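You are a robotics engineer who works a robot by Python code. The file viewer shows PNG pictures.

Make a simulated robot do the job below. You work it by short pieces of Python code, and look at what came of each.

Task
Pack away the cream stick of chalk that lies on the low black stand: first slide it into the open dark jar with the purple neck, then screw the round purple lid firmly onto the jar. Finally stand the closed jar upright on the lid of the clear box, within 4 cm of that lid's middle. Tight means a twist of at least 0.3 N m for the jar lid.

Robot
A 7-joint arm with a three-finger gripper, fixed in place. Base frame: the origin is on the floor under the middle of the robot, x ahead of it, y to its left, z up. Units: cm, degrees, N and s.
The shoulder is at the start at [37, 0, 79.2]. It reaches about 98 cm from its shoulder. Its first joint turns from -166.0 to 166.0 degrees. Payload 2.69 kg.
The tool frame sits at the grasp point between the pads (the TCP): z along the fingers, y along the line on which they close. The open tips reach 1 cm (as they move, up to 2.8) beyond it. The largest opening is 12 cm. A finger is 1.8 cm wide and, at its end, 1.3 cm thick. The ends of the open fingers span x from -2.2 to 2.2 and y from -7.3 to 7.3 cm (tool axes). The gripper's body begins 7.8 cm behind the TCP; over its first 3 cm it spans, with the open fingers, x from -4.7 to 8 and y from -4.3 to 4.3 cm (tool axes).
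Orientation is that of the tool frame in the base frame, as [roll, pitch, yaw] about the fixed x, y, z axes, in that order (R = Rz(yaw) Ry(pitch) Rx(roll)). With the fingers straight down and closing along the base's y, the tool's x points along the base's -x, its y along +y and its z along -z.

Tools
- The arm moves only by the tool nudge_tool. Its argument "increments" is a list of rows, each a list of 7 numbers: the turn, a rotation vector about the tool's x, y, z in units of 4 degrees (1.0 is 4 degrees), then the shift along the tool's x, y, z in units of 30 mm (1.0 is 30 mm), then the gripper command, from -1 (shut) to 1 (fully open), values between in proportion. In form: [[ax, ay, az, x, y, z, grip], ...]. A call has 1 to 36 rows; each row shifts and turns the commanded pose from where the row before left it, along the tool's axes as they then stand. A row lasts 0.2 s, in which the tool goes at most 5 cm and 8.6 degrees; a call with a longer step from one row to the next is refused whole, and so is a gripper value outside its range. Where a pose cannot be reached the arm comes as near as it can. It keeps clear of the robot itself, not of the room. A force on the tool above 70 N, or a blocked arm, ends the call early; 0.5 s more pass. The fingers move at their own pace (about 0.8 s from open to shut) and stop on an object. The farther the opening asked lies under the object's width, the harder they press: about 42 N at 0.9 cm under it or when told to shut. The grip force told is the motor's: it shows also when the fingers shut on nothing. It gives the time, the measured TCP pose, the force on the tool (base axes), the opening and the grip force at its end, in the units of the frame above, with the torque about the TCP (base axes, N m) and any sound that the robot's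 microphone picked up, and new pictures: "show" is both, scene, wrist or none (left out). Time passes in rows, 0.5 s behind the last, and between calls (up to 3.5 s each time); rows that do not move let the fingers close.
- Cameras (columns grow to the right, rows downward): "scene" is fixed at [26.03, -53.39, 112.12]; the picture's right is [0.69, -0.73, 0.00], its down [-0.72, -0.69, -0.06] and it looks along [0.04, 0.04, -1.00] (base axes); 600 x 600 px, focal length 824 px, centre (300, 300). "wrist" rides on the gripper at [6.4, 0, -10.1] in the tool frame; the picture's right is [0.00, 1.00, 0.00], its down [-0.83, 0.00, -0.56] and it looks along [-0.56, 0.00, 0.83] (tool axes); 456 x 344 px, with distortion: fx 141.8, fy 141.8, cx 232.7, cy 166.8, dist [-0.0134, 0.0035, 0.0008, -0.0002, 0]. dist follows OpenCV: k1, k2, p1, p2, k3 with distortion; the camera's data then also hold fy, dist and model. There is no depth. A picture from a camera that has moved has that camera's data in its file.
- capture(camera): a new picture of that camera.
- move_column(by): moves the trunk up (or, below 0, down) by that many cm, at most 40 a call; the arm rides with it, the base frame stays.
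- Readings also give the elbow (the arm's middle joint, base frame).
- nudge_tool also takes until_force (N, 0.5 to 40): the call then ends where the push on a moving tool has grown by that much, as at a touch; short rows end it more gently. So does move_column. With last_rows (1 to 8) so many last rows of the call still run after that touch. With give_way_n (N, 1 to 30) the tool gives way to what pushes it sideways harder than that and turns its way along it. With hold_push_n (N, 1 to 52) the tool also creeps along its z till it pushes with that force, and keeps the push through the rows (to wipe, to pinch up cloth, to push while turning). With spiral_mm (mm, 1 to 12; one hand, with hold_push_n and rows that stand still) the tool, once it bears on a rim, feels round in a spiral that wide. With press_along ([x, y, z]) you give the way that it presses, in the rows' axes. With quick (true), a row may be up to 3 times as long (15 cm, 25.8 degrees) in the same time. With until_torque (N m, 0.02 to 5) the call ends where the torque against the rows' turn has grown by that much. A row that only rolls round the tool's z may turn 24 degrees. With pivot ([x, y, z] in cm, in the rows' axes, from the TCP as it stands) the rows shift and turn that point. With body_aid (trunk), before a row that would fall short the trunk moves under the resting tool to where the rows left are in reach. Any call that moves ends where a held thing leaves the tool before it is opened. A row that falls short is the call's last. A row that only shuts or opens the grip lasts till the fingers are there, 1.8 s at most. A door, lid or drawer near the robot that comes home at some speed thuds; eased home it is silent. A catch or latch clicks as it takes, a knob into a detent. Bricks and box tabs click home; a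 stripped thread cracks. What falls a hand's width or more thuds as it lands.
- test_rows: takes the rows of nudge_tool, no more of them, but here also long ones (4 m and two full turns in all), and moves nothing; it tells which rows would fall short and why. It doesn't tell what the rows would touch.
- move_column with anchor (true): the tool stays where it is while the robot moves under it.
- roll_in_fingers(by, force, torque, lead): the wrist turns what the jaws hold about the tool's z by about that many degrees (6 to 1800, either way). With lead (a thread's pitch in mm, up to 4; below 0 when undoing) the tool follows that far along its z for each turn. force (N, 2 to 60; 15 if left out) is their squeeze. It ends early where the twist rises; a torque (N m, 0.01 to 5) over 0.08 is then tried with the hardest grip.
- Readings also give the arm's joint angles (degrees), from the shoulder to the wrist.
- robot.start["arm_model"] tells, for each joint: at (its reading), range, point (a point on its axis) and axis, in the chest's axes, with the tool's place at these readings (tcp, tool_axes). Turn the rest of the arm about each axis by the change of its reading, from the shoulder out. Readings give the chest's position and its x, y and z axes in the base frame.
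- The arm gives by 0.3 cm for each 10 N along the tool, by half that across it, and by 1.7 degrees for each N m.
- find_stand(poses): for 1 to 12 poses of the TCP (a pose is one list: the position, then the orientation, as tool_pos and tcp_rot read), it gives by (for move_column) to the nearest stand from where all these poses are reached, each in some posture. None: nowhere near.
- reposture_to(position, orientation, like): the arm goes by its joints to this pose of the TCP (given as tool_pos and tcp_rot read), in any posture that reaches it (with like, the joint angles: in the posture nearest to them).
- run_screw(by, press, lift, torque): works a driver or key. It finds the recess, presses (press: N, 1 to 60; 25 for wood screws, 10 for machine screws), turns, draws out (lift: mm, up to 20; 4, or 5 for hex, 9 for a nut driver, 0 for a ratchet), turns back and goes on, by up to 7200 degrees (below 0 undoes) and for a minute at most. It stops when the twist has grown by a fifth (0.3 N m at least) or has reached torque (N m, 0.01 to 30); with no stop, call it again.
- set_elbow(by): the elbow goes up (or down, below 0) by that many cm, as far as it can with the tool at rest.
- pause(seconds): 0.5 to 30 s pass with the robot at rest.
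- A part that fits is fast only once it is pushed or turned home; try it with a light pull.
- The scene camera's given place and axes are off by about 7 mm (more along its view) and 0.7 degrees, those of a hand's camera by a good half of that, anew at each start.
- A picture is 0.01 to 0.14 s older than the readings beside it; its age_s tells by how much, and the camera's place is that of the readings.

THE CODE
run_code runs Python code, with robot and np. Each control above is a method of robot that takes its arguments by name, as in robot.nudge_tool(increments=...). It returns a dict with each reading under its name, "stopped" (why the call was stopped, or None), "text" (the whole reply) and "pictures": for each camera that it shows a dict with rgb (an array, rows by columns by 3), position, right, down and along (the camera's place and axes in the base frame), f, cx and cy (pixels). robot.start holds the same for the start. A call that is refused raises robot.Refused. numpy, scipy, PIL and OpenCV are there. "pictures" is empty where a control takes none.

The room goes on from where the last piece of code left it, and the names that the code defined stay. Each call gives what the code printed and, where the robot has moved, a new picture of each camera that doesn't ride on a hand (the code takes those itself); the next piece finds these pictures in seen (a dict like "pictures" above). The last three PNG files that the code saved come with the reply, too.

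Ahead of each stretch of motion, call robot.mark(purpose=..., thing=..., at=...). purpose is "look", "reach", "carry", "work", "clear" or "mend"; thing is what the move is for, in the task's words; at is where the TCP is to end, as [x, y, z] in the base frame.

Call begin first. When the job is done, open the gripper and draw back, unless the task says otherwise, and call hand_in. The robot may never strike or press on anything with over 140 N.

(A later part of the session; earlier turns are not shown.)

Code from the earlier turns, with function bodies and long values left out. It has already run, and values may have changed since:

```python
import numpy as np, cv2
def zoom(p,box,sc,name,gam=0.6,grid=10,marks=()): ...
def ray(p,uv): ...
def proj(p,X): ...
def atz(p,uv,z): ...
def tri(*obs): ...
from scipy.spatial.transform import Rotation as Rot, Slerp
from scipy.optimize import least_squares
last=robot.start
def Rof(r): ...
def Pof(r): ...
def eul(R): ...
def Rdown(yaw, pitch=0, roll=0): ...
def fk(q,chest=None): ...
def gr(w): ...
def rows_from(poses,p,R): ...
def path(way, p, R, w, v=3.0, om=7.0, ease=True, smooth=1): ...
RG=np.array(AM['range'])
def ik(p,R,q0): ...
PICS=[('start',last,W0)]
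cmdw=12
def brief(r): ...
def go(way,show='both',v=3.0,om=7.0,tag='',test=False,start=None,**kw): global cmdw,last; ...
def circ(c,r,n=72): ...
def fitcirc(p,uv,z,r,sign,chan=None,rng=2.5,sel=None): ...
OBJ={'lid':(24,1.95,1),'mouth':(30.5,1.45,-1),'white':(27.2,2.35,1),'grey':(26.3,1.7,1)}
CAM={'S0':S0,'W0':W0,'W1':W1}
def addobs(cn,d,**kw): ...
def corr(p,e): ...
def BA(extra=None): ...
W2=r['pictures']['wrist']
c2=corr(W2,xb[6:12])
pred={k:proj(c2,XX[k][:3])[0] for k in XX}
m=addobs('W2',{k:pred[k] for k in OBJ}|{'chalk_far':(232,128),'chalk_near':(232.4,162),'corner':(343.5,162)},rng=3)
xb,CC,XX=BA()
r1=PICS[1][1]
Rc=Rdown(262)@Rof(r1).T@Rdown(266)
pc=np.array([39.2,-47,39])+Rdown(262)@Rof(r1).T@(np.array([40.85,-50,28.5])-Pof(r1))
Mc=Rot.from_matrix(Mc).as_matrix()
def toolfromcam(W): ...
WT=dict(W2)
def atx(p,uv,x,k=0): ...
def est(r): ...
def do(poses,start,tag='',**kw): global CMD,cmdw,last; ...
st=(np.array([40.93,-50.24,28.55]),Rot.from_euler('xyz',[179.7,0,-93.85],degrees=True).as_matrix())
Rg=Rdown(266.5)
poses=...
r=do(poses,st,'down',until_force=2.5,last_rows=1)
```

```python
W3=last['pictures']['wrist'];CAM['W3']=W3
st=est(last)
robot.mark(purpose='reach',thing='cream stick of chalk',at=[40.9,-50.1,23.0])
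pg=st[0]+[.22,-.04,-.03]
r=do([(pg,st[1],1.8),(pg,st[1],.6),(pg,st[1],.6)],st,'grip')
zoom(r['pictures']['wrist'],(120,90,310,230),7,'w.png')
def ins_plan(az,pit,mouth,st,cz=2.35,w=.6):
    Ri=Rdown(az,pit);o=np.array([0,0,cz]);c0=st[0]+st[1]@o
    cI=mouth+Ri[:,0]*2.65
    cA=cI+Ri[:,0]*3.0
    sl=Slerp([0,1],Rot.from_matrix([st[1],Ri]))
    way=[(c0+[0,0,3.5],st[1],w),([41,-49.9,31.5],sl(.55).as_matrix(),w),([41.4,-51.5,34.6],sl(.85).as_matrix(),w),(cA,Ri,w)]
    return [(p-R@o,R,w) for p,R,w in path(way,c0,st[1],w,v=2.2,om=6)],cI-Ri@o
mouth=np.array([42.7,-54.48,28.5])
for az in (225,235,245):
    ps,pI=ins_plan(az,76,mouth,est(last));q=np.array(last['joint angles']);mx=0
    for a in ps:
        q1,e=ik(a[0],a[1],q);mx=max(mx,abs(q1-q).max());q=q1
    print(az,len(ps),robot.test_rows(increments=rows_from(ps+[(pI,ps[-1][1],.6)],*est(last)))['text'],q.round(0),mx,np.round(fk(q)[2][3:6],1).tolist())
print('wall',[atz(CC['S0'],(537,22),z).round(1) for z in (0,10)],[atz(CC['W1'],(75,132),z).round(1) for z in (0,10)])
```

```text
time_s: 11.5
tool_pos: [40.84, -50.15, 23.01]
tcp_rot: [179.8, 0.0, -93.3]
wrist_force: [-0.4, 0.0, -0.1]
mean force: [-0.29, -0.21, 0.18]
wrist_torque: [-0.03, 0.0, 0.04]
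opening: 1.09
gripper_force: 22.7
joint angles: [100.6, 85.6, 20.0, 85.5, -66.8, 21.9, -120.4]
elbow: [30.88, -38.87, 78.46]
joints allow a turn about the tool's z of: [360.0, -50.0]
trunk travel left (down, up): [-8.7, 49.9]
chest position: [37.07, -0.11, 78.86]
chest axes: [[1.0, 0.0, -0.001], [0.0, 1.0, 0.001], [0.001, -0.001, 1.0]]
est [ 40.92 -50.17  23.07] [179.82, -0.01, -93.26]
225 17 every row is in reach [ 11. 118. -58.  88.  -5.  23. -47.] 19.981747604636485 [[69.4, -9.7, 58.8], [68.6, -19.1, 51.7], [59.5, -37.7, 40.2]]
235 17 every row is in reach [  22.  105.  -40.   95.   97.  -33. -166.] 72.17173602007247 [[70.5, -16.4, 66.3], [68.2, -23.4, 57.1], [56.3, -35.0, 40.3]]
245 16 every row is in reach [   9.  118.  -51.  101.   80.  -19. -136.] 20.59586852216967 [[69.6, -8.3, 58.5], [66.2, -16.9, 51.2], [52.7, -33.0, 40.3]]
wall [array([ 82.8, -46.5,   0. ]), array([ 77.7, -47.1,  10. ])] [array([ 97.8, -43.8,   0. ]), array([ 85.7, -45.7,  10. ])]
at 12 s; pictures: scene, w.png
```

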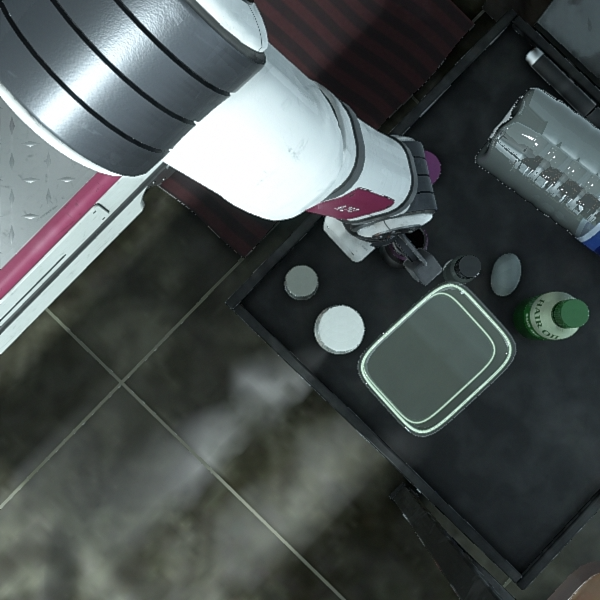

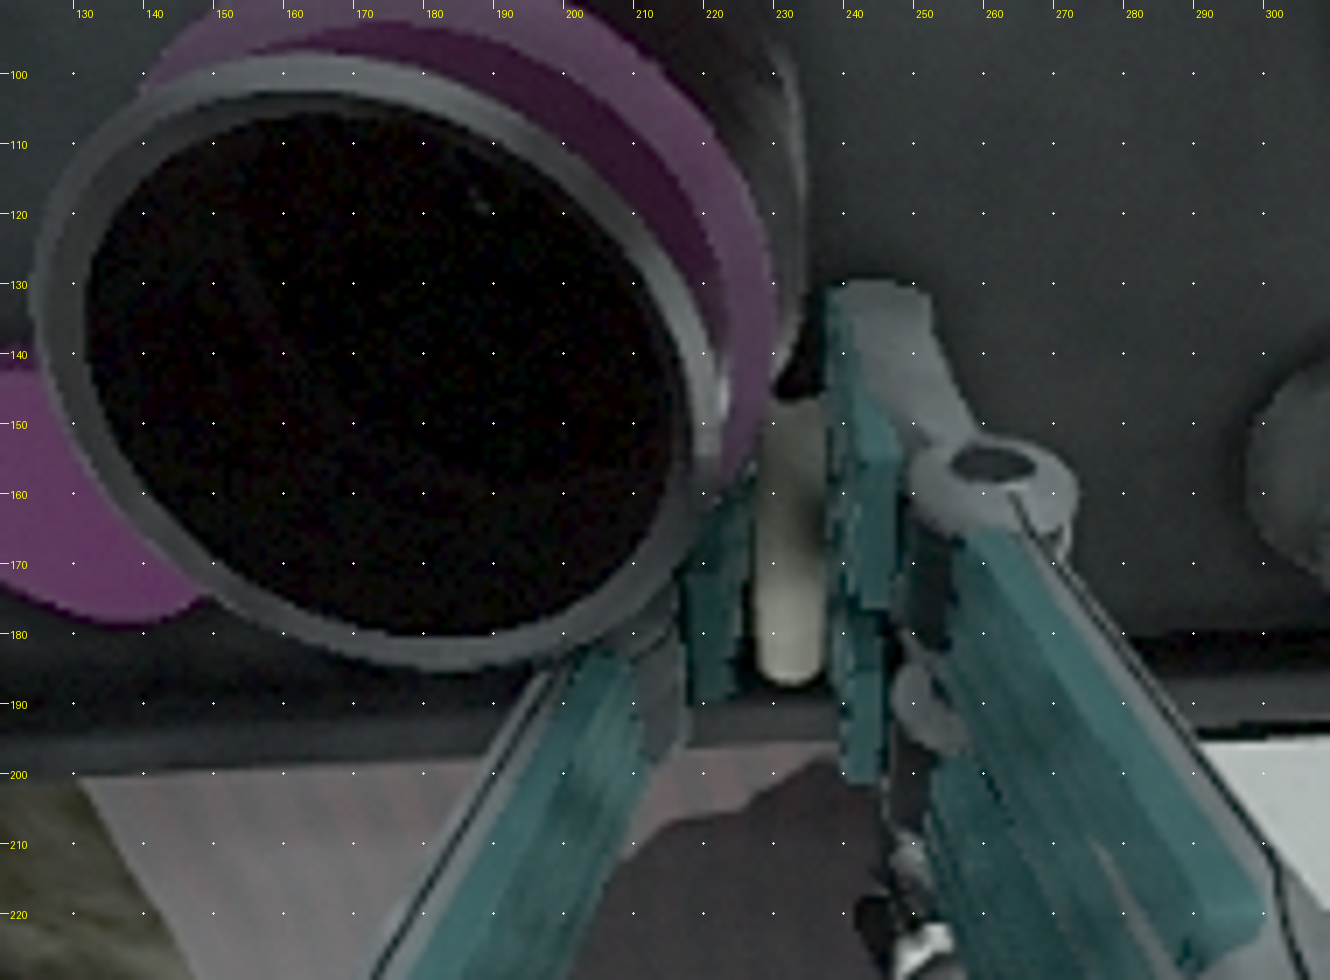

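```python
W4=last['pictures']['wrist'];CAM['W4']=W4
for k in OBJ: OBJ[k]=(XX[k][2],XX[k][3],OBJ[k][2])
for cn in ('W3','W4'):
    c2=corr(CAM[cn],xb[6:12]);pred={k:proj(c2,XX[k][:3])[0] for k in ('mouth','white','grey')}
    m=addobs(cn,pred,rng=4.5)
xb,CC,XX=BA()
M=XX['mouth'][:3]
mk=list(m)
for dz,rr in ((0,1.75),(-1.2,1.8),(-1.2,2.1),(20-M[2],2.15)): mk+=list(proj(CC['W4'],circ(M+[0,0,dz],rr,48)))
zoom(W4,(90,60,420,220),4,'w.png',marks=mk)
zoom(W4,(100,60,260,200),8,'w2.png',marks=mk)
def boxpts(x,y,z,s=.4):
    g=np.meshgrid(*[np.linspace(a,b,max(2,int((b-a)/s)+1)) for a,b in (x,y,z)]);return np.stack(g,-1).reshape(-1,3)
def hand(w):
    h=w/2
    return np.vstack([boxpts((-.9,.9),(-h-1.4,-h),(-1,2.8)),boxpts((-2.2,2.2),(h,h+1.4),(-1,2.8)),boxpts((-1.2,1.2),(-h-2.6,-h),(-4,-1)),boxpts((-2.5,2.5),(h,h+2.6),(-4,-1)),boxpts((-1.3,1.3),(-4.3,0),(-7.8,-4)),boxpts((-2.6,2.6),(0,4.3),(-7.8,-4)),boxpts((-4.7,8),(-4.3,4.3),(-13,-7.8),.8)])
def dcyl(P,c,r,top):
    a=np.hypot(P[:,0]-c[0],P[:,1]-c[1])-r;b=P[:,2]-top
    return np.where((a>0)&(b>0),np.hypot(a,b),np.maximum(a,b)).min()
def ikfix(p,R,q0):
    def f(q):
        a,b,_=fk(q)
        return np.r_[(a-p)*10,Rot.from_matrix(R.T@b).as_rotvec(degrees=True)*4,(q-q0)*0.05*np.array([1,1,8,1,1,1,1])]
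    s=least_squares(f,np.clip(q0,RG[:,0]+.1,RG[:,1]-.1),bounds=(RG[:,0],RG[:,1]));return s.x,np.linalg.norm(s.fun[:6])
def ins_plan(az,pit,mouth,st,cz=2.45,w=.6):
    Ri=Rdown(az,pit);o=np.array([0,0,cz]);c0=st[0]+st[1]@o
    cI=mouth+Ri[:,0]*2.65;cA=cI+Ri[:,0]*2.8
    way=[(c0+[0,0,2.5],st[1],w),([40.6,-49.6,27],Rdown(256,8),w),([40.8,-49.6,31.5],Rdown(az+5,32),w),([41.4,-52,34.2],Rdown(az,pit-18),w),(cA,Ri,w)]
    return [(p-R@o,R,w) for p,R,w in path(way,c0,st[1],w,v=2.2,om=6)],cI-Ri@o
H=np.vstack([hand(1.1),boxpts((-4.2,.9),(-.55,.55),(1.9,3.0))])
for az in (225,235,245):
  for F in (ik,ikfix):
    ps,pI=ins_plan(az,74,M,est(last));q=np.array(last['joint angles']);mx=0
    for a in ps:
        q1,e=F(a[0],a[1],q);mx=max(mx,abs(q1-q).max());q=q1
    print(az,len(ps),robot.test_rows(increments=rows_from(ps+[(pI,ps[-1][1],.6)],*est(last)))['text'],q.round(0),round(mx),np.round(fk(q)[2][3],1).tolist(),min(dcyl(H@a[1].T+a[0],M,2.2,M[2]) for a in ps).round(2))
```

```text
W3 mouth [169.99 145.97] 1.502 0.015
W3 white [409.49  81.68] 2.33 0.021
W3 grey [332.4  172.32] 1.666 0.017
W4 mouth [175.49 147.91] 1.542 0.016
W4 white [414.92  83.68] 2.316 0.041
W4 grey [335.63 173.1 ] 1.693 0.017
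cost 20.2 scene [ 0.45  0.02 -0.08 -0.1   0.51 -0.66] wrist [ 0.14 -0.15 -0.15  0.12 -0.21  0.02] [0.15 0.23 0.3  0.21 0.24 0.26]
chalk_far [ 40.85 -51.06  21.1    1.  ] [0.14 0.15 0.49]
chalk_near [ 41.14 -46.01  21.09   1.  ] [0.14 0.17 0.48]
corner [ 24.84 -44.76  21.     1.  ] [0.16 0.18 0.43]
green [ 47.38 -70.44  34.09   1.  ] [0.23 0.21 0.47]
grey [ 32.3  -49.3   23.69   1.7 ] [0.13 0.14 0.36]
lid [ 50.9  -50.09  21.42   2.04] [0.14 0.14 0.38]
mouth [ 42.71 -54.54  28.49   1.55] [0.14 0.13 0.35]
smallcap [ 45.19 -60.84  27.82   1.  ] [0.2  0.18 0.54]
white [ 31.48 -55.87  25.17   2.39] [0.15 0.15 0.35]
225 18 every row is in reach [ 11. 118. -59.  89.   2.  21. -53.] 14 [69.5, -9.7, 58.9] 0.45
225 18 every row is in reach [  77.   93.   20.   89. -121.   92.   -9.] 21 [47.1, -37.8, 73.7] 0.45
235 17 every row is in reach [  9. 118. -55.  96. -42.  11. -11.] 55 [69.7, -8.4, 58.7] 0.44
235 17 every row is in reach [  81.   93.   20.   96. -134.   94.   -8.] 21 [44.4, -38.4, 73.7] 0.44
245 16 every row is in reach [   9.  118.  -52.  101.   73.  -17. -129.] 20 [69.6, -8.3, 58.5] 0.45
245 16 every row is in reach [  86.   93.   20.  101. -149.   97.  -11.] 22 [40.8, -38.9, 73.3] 0.45
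at 12 s; pictures: scene, w.png, w2.png
```

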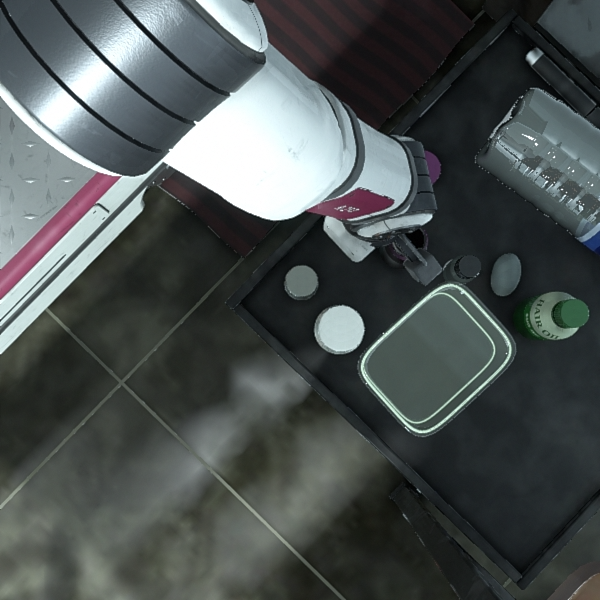

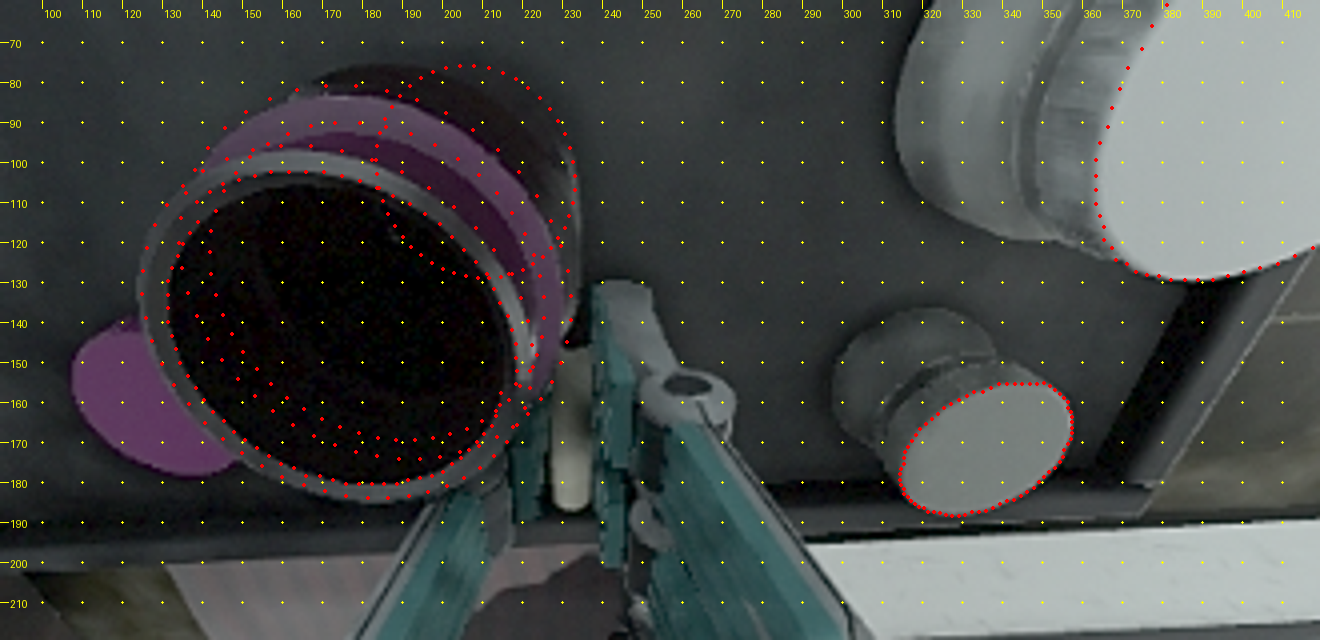

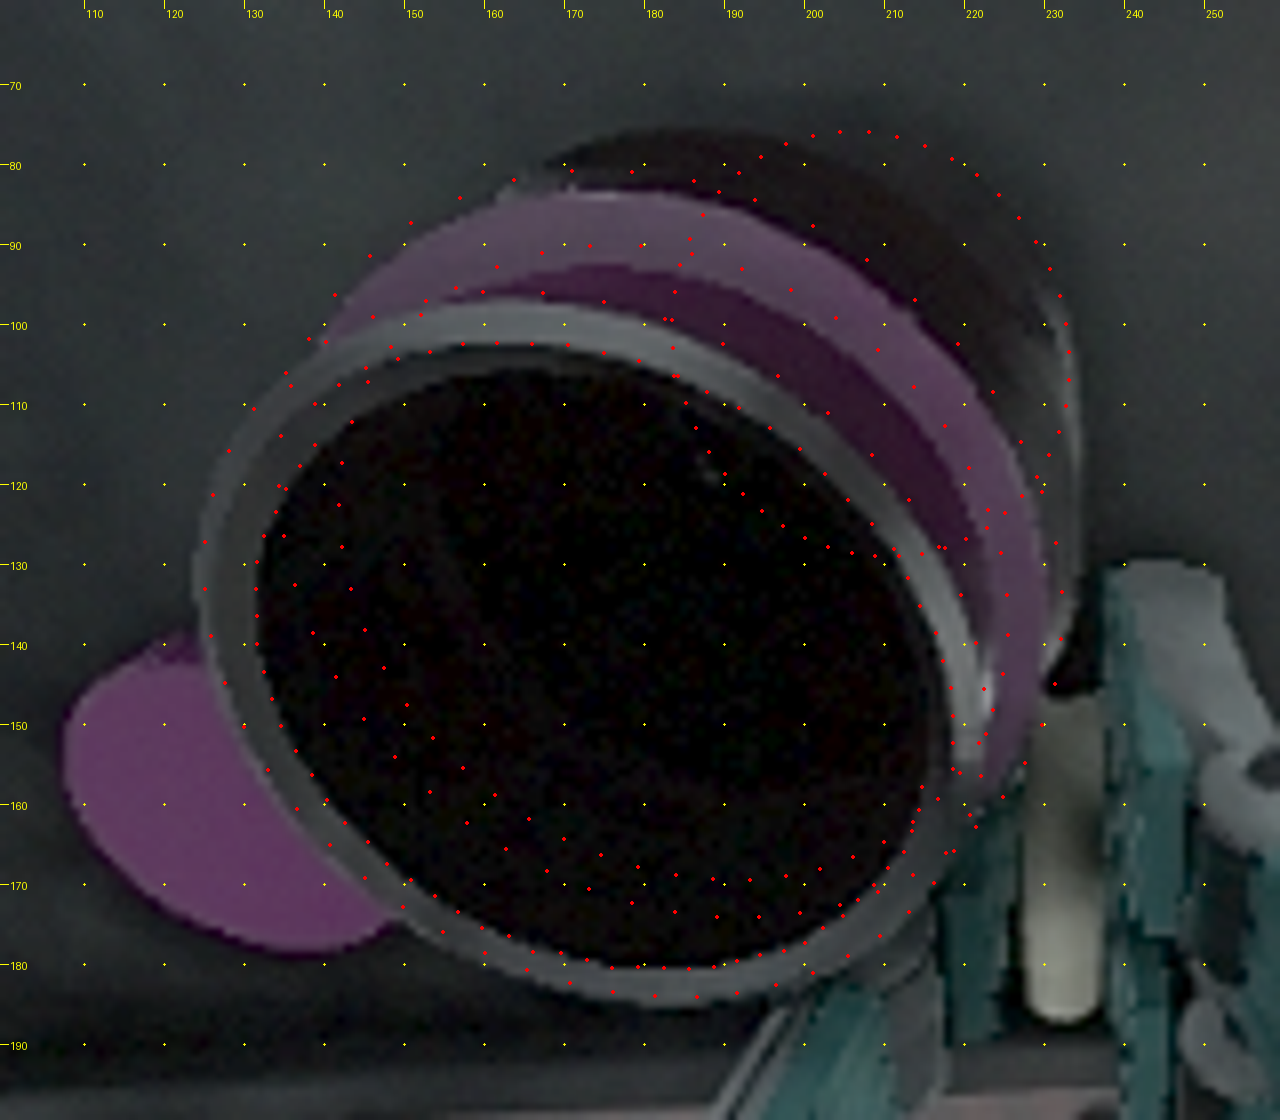

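```python
def ins_plan(az,pit,mouth,st,cz=2.45,w=.6):
    Ri=Rdown(az,pit);o=np.array([0,0,cz]);c0=st[0]+st[1]@o
    cI=mouth+Ri[:,0]*2.65;cA=cI+Ri[:,0]*3.0
    way=[(c0+[0,0,2.5],st[1],w),([40.4,-49.3,27],Rdown(260,5),w),([40.7,-49.3,31.8],Rdown(az+8,28),w),([41.3,-51.8,34.6],Rdown(az,pit-18),w),(cA,Ri,w)]
    return [(p-R@o,R,w) for p,R,w in path(way,c0,st[1],w,v=2.2,om=5.5)],cI-Ri@o
st=est(last)
ps,pI=ins_plan(232,74,M,st)
cl=[dcyl(H@a[1].T+a[0],M,2.2,M[2]).round(2) for a in ps];print(np.array(cl))
t=robot.test_rows(increments=rows_from(ps+[(pI,ps[-1][1],.6)],*st))['text'];print(t)
if min(cl)>.6 and 'every' in t:
    robot.mark(purpose='carry',thing='cream stick of chalk into the open dark jar',at=pI.round(1).tolist())
    r=do(ps,st,'over')
    W5=r['pictures']['wrist'];S5=r['pictures']['scene']
    zoom(W5,(150,110,320,260),8,'w.png',marks=proj(corr(W5,xb[6:12]),circ(M,1.55,36)))
    zoom(S5,(360,170,480,290),10,'s.png',marks=proj(CC['S0'],circ(M,1.55,36)))
```

```text
[0.46 1.08 1.53 1.71 1.67 1.61 1.92 2.54 3.2  3.58 3.71 3.85 3.58 3.18
 2.65 2.   1.66 1.4  1.24]
every row is in reach
at 12 s; pictures: scene
```

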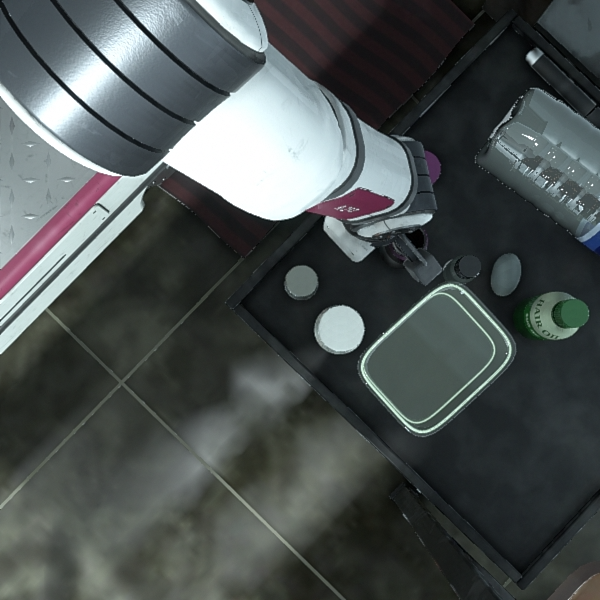

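```python
robot.mark(purpose='carry',thing='cream stick of chalk into the open dark jar',at=pI.round(1).tolist())
r=do(ps,st,'over')
W5=r['pictures']['wrist'];S5=r['pictures']['scene']
print(CMD[0].round(2),eul(CMD[1]))
zoom(W5,(150,110,320,260),8,'w.png',marks=proj(corr(W5,xb[6:12]),circ(M,1.55,36)))
zoom(S5,(360,170,480,290),10,'s.png',marks=proj(CC['S0'],circ(M,1.55,36)))
```

```text
time_s: 16.0
tool_pos: [43.13, -53.9, 34.49]
tcp_rot: [179.9, -73.9, -128.2]
wrist_force: [-0.4, 1.0, 0.0]
wrist_torque: [-0.02, -0.02, 0.06]
opening: 1.09
gripper_force: 22.4
joint angles: [9.4, 117.7, -56.4, 94.5, -22.0, 12.7, -31.0]
elbow: [69.65, -8.91, 58.98]
joints allow a turn about the tool's z of: [210.0, -180.0]
trunk travel left (down, up): [-8.7, 49.9]
chest position: [37.11, -0.1, 78.94]
chest axes: [[1.0, 0.0002, -0.0013], [-0.0002, 1.0, 0.0004], [0.0013, -0.0004, 1.0]]
est [ 43.11 -53.93  34.57] [179.6, -73.89, -127.81]
[ 43.2  -53.91  34.59] [-180.0, -74.0, -128.0]
at 16 s; pictures: scene, w.png, s.png
```

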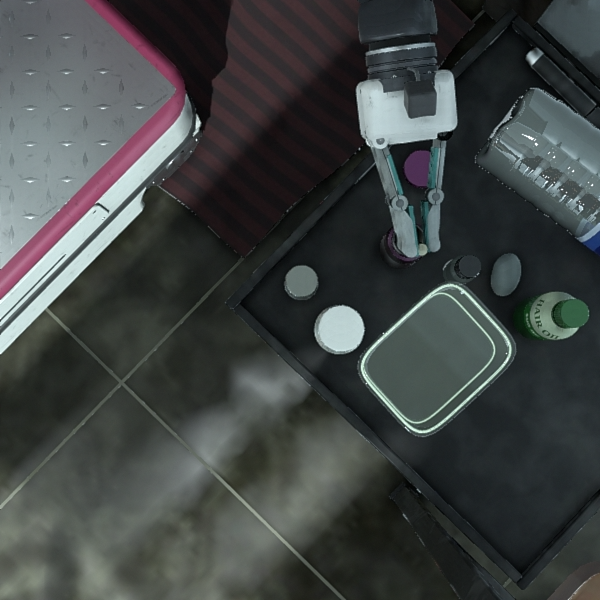

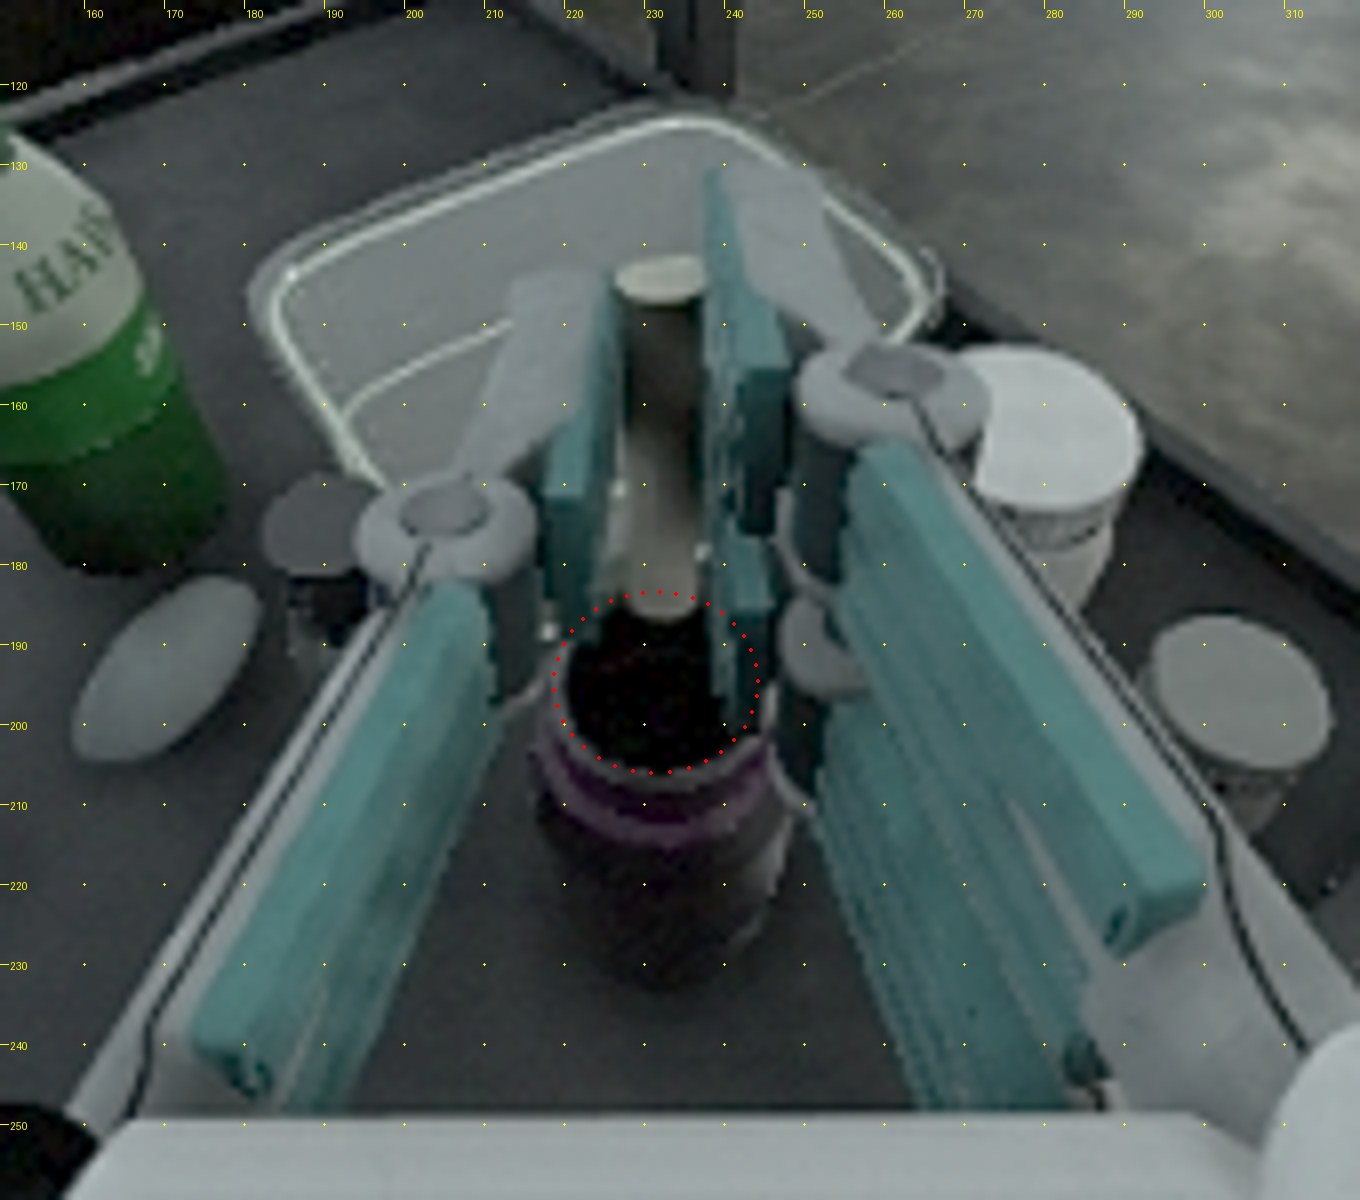

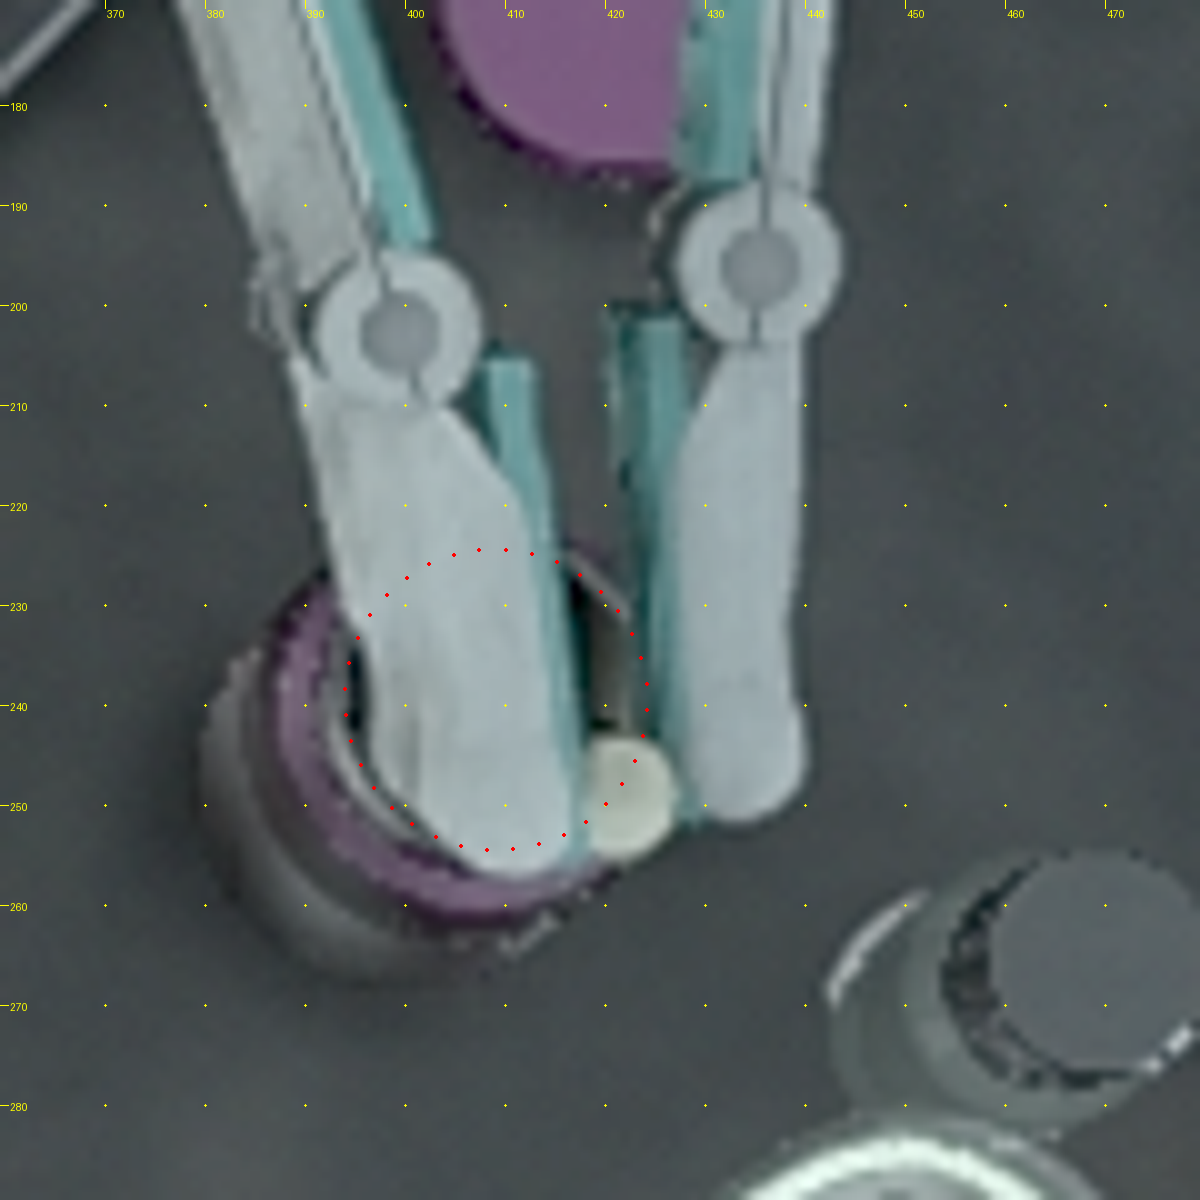

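```python
st=est(last);Ri=Rdown(232,74)
print('chalk top predicted',proj(CC['S0'],st[0]+st[1]@np.array([.9,0,2.45])),'seen (421,249)')
top=atz(CC['S0'],(421,249),(st[0]+st[1]@np.array([.9,0,2.45]))[2]);print('in tool',st[1].T@(top-st[0]))
pI2=pI-0.1*np.array([np.cos(np.radians(232)),np.sin(np.radians(232)),0])
ps=path([(pI2,Ri,.6)],st[0],st[1],.6,v=.5)
ps+=[(pI2,Ri,.6),(pI2,Ri,2.4),(pI2,Ri,2.4)]
t=robot.test_rows(increments=rows_from(ps,*st))['text'];print(t)
if 'every' in t and np.linalg.norm((st[1].T@(top-st[0]))-[.9,0,2.45])<.45:
    robot.mark(purpose='carry',thing='cream stick of chalk into the open dark jar',at=pI2.round(1).tolist())
    r=do(ps,st,'in',until_force=3)
    W6=r['pictures']['wrist'];S6=r['pictures']['scene']
    zoom(W6,(150,110,320,260),8,'w.png',marks=proj(corr(W6,xb[6:12]),circ(M,1.55,36)))
    zoom(S6,(360,170,480,290),10,'s.png',marks=proj(CC['S0'],circ(M,1.55,36)))
```

```text
chalk top predicted [[420.70333429 250.27499354]] seen (421,249)
in tool [ 0.86835212 -0.04108577  2.34015754]
every row is in reach
time_s: 18.5
tool_pos: [43.85, -53.01, 31.83]
tcp_rot: [179.9, -73.9, -128.0]
wrist_force: [-0.4, -0.1, -0.5]
mean force: [0.11, -0.11, 0.01]
wrist_torque: [-0.01, 0.04, -0.03]
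opening: 2.4
gripper_force: 0.0
joint angles: [10.4, 118.0, -53.1, 90.8, -30.2, 16.9, -22.6]
elbow: [69.27, -9.11, 58.6]
joints allow a turn about the tool's z of: [190.0, -180.0]
trunk travel left (down, up): [-8.7, 49.9]
chest position: [37.11, -0.12, 78.91]
chest axes: [[1.0, 0.0, -0.0013], [0.0, 1.0, 0.0005], [0.0013, -0.0005, 1.0]]
est [ 43.79 -53.01  31.8 ] [179.46, -73.86, -127.55]
at 19 s; pictures: scene, w.png, s.png
```

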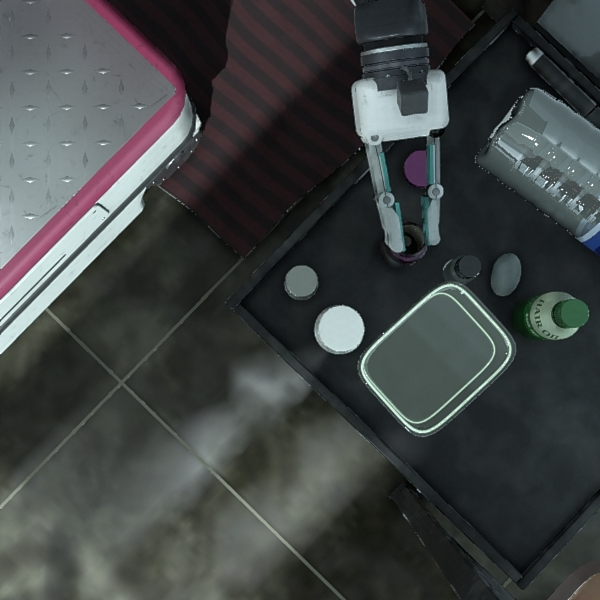

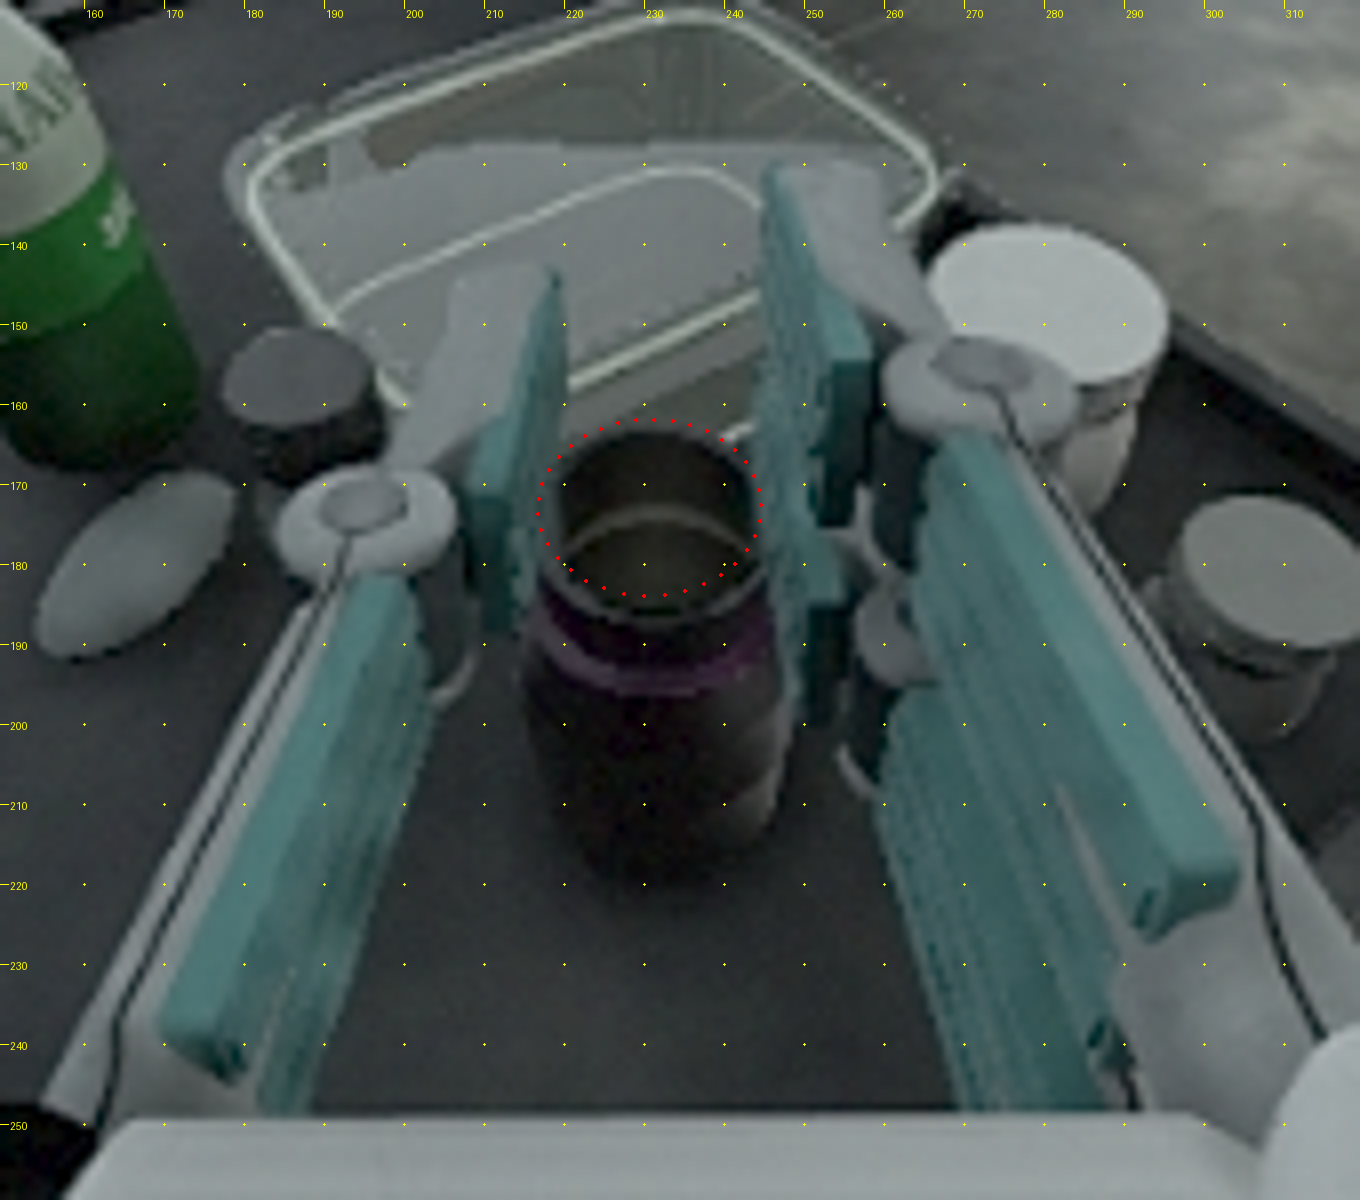

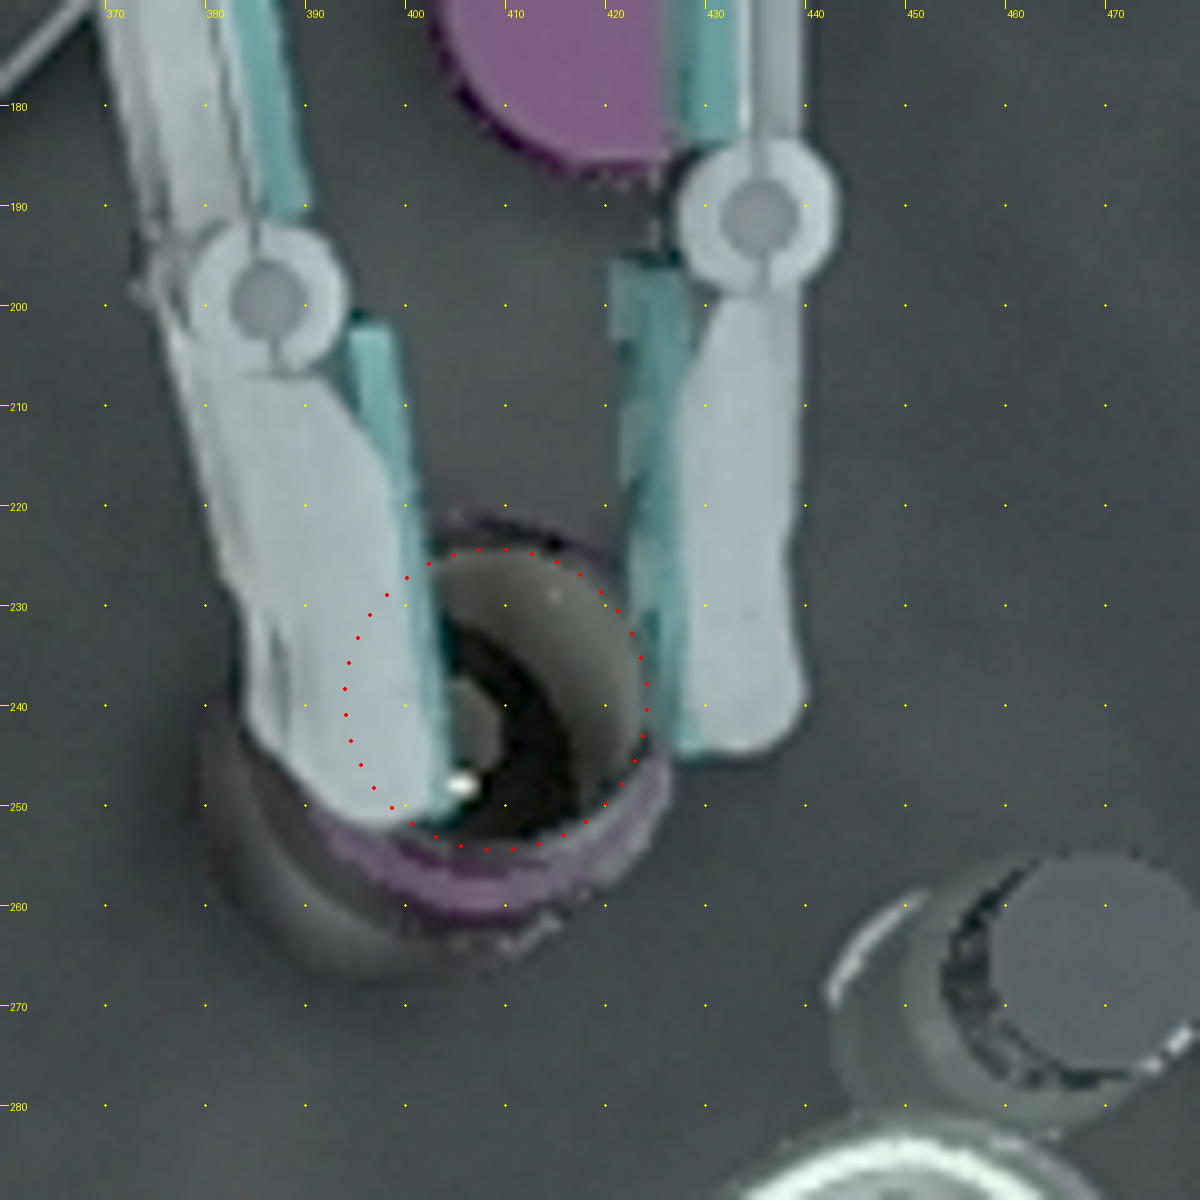

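```python
L=XX['lid'][:3];print(L)
for uv in ((476,158),(530,88),(580,240),(595,128)): print(atz(CC['S0'],uv,24.5).round(1))
print(tri((CC['S0'],(475,159)),(CC['W1'],(131,88)),(CC['W2'],(100,118))))
st=est(last)
def lid_plan(az,st):
    o=np.array([0,0,2.45]);c0=st[0]+st[1]@o
    way=[(c0+[1.2,1.3,1.6],Rdown(234,69),3.2),([48.5,-50.6,32.5],Rdown((232+az)/2,34),5),([50.8,-50,29.5],Rdown(az,5),5.6),([L[0],L[1],24.6],Rdown(az),5.6)]
    return [(p-R@o,R,w) for p,R,w in path(way,c0,st[1],2.4,v=2.2,om=5.5)]
def dbottle(P):
    a=np.array([60.2,-53.3,24.6]);d=np.array([.2,-.98,0]);t=(P-a)@d;rad=np.linalg.norm(P-a-np.outer(t,d),axis=1)-4.8
    return np.where((rad>0)&(t<0),np.hypot(rad,t),np.maximum(rad,-t)).min()
for az in (250,270,285,300,320):
    ps=lid_plan(az,st);q=np.array(last['joint angles']);mx=0
    ps2=ps+[(np.array([L[0],L[1],23.]),Rdown(az),5.6)]
    for a in ps2:
        q1,e=ik(a[0],a[1],q);mx=max(mx,abs(q1-q).max());q=q1
    ql=q
    ex=[(np.array([L[0],L[1],33.]),Rdown(az),0),(np.array([M[0],M[1],33.]),Rdown(az),0),(np.array([M[0],M[1],30.4]),Rdown(az),0)]+[(np.array([M[0],M[1],30.4]),Rdown(az-k),0) for k in range(30,391,30)]
    print(az,len(ps),ql.round(0),round(mx),np.round(fk(q)[2][3],1).tolist(),min(dcyl(hand(a[2])@a[1].T+a[0],M,2.2,M[2]) for a in ps2[2:]).round(2),min(dbottle(hand(a[2])@a[1].T+a[0]) for a in ps2).round(2))
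    print('   ',robot.test_rows(increments=rows_from((ps2[1::2]+ps2[-1:]+ex)[:36],*st))['text'][:400])
```

```text
[ 50.8987264  -50.08822503  21.42497201]
[ 54.9 -53.7  24.5]
[ 64.6 -52.6  24.5]
[ 56.2 -67.8  24.5]
[ 66.3 -60.7  24.5]
(array([ 55.31, -53.76,  22.77]), [0.1, 0.11, 0.02])
250 17 [ 43.  98. -46.  81. -87. -46. -18.] 7 [63.4, -28.2, 70.9] 2.31 1.16
    would fall short: row 20, 21, 22, 23, 24, 25, 26 (row 20: joint 7 at its end (1 is at the shoulder); short by 0.2 cm and 12.0 degrees; another posture of the arm reaches the last pose; with body_aid the robot looks for a place from which the rows are in reach)
270 18 [ 35. 109. -62.  81. -73. -61. -35.] 8 [65.1, -23.7, 64.6] 1.2 2.75
    would fall short: row 21, 22, 23, 24, 25, 26 (row 21: joint 7 at its end (1 is at the shoulder); short by 0.0 cm and 23.0 degrees; another posture of the arm reaches the last pose; with body_aid the robot looks for a place from which the rows are in reach)
285 20 [ 31. 117. -72.  81. -64. -70. -46.] 8 [64.6, -20.8, 60.0] 1.46 2.42
    would fall short: row 22, 23, 24, 25, 26, 27 (row 22: joint 7 at its end (1 is at the shoulder); short by 0.1 cm and 8.0 degrees; another posture of the arm reaches the last pose; with body_aid the robot looks for a place from which the rows are in reach)
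300 21 [ 31. 118. -73.  81. -63. -71. -61.] 9 [64.5, -20.6, 59.7] 1.72 1.67
    would fall short: row 24, 25, 26, 27, 28 (row 24: joint 7 at its end (1 is at the shoulder); short by 0.1 cm and 23.0 degrees; another posture of the arm reaches the last pose; with body_aid the robot looks for a place from which the rows are in reach)
320 24 [ 31. 118. -73.  81. -63. -71. -81.] 10 [64.5, -20.6, 59.7] 1.2 1.61
    would fall short: row 26, 27, 28, 29 (row 26: joint 7 at its end (1 is at the shoulder); short by 0.1 cm and 32.0 degrees; another posture of the arm reaches the last pose; with body_aid the robot looks for a place from which the rows are in reach)
at 19 s; pictures: scene
```

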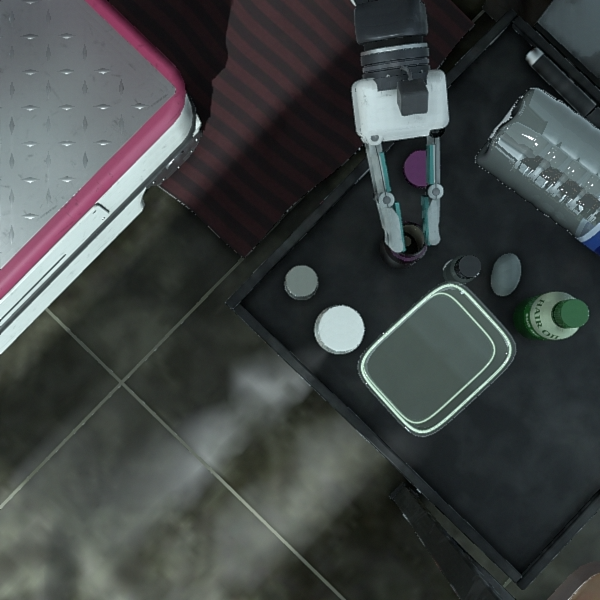

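```python
st=est(last);ps=lid_plan(278,st)
print(np.round([dcyl(hand(a[2])@a[1].T+a[0],M,1.8,M[2]) for a in ps],2))
t=robot.test_rows(increments=rows_from(ps,*st))['text'];print(t)
robot.mark(purpose='reach',thing='round purple lid',at=[50.9,-50.1,23.0])
r=do(ps,st,'lid_over')
W7=r['pictures']['wrist'];CAM['W7']=W7
c2=corr(W7,xb[6:12]);pred={k:proj(c2,XX[k][:3])[0] for k in ('lid','mouth')};print(pred)
for k in OBJ: OBJ[k]=(XX[k][2],XX[k][3],OBJ[k][2])
m=addobs('W7',pred,rng=3.5)
zoom(W7,(0,0,456,344),3,'w.png',grid=20)
zoom(W7,(170,70,400,200),6,'w2.png',marks=m)
```

```text
[1.2  1.93 2.48 2.92 3.45 4.   4.44 4.76 4.83 4.65 4.27 3.84 3.41 3.07
 2.88 2.73 2.79 1.87 1.61]
every row is in reach
time_s: 23.1
tool_pos: [50.93, -50.22, 26.97]
tcp_rot: [-179.6, -0.1, -82.1]
wrist_force: [-0.9, 0.0, 0.4]
wrist_torque: [0.01, -0.03, 0.03]
opening: 5.38
gripper_force: 0.0
joint angles: [35.1, 101.8, -59.5, 86.8, -77.6, -59.6, -46.6]
elbow: [66.01, -24.77, 68.9]
joints allow a turn about the tool's z of: [220.0, -130.0]
trunk travel left (down, up): [-8.7, 49.9]
chest position: [37.03, -0.03, 78.75]
chest axes: [[1.0, 0.0, -0.0013], [0.0, 1.0, 0.0008], [0.0013, -0.0008, 1.0]]
est [ 50.98 -50.22  26.98] [-179.62, -0.15, -81.95]
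{'lid': array([233.25162589, 141.04156274]), 'mouth': array([367.69133337, 138.39611096])}
W7 lid [232.3  140.91] 2.017 0.018
W7 mouth [365.71 138.04] 1.576 0.038
at 23 s; pictures: scene, w.png, w2.png
```

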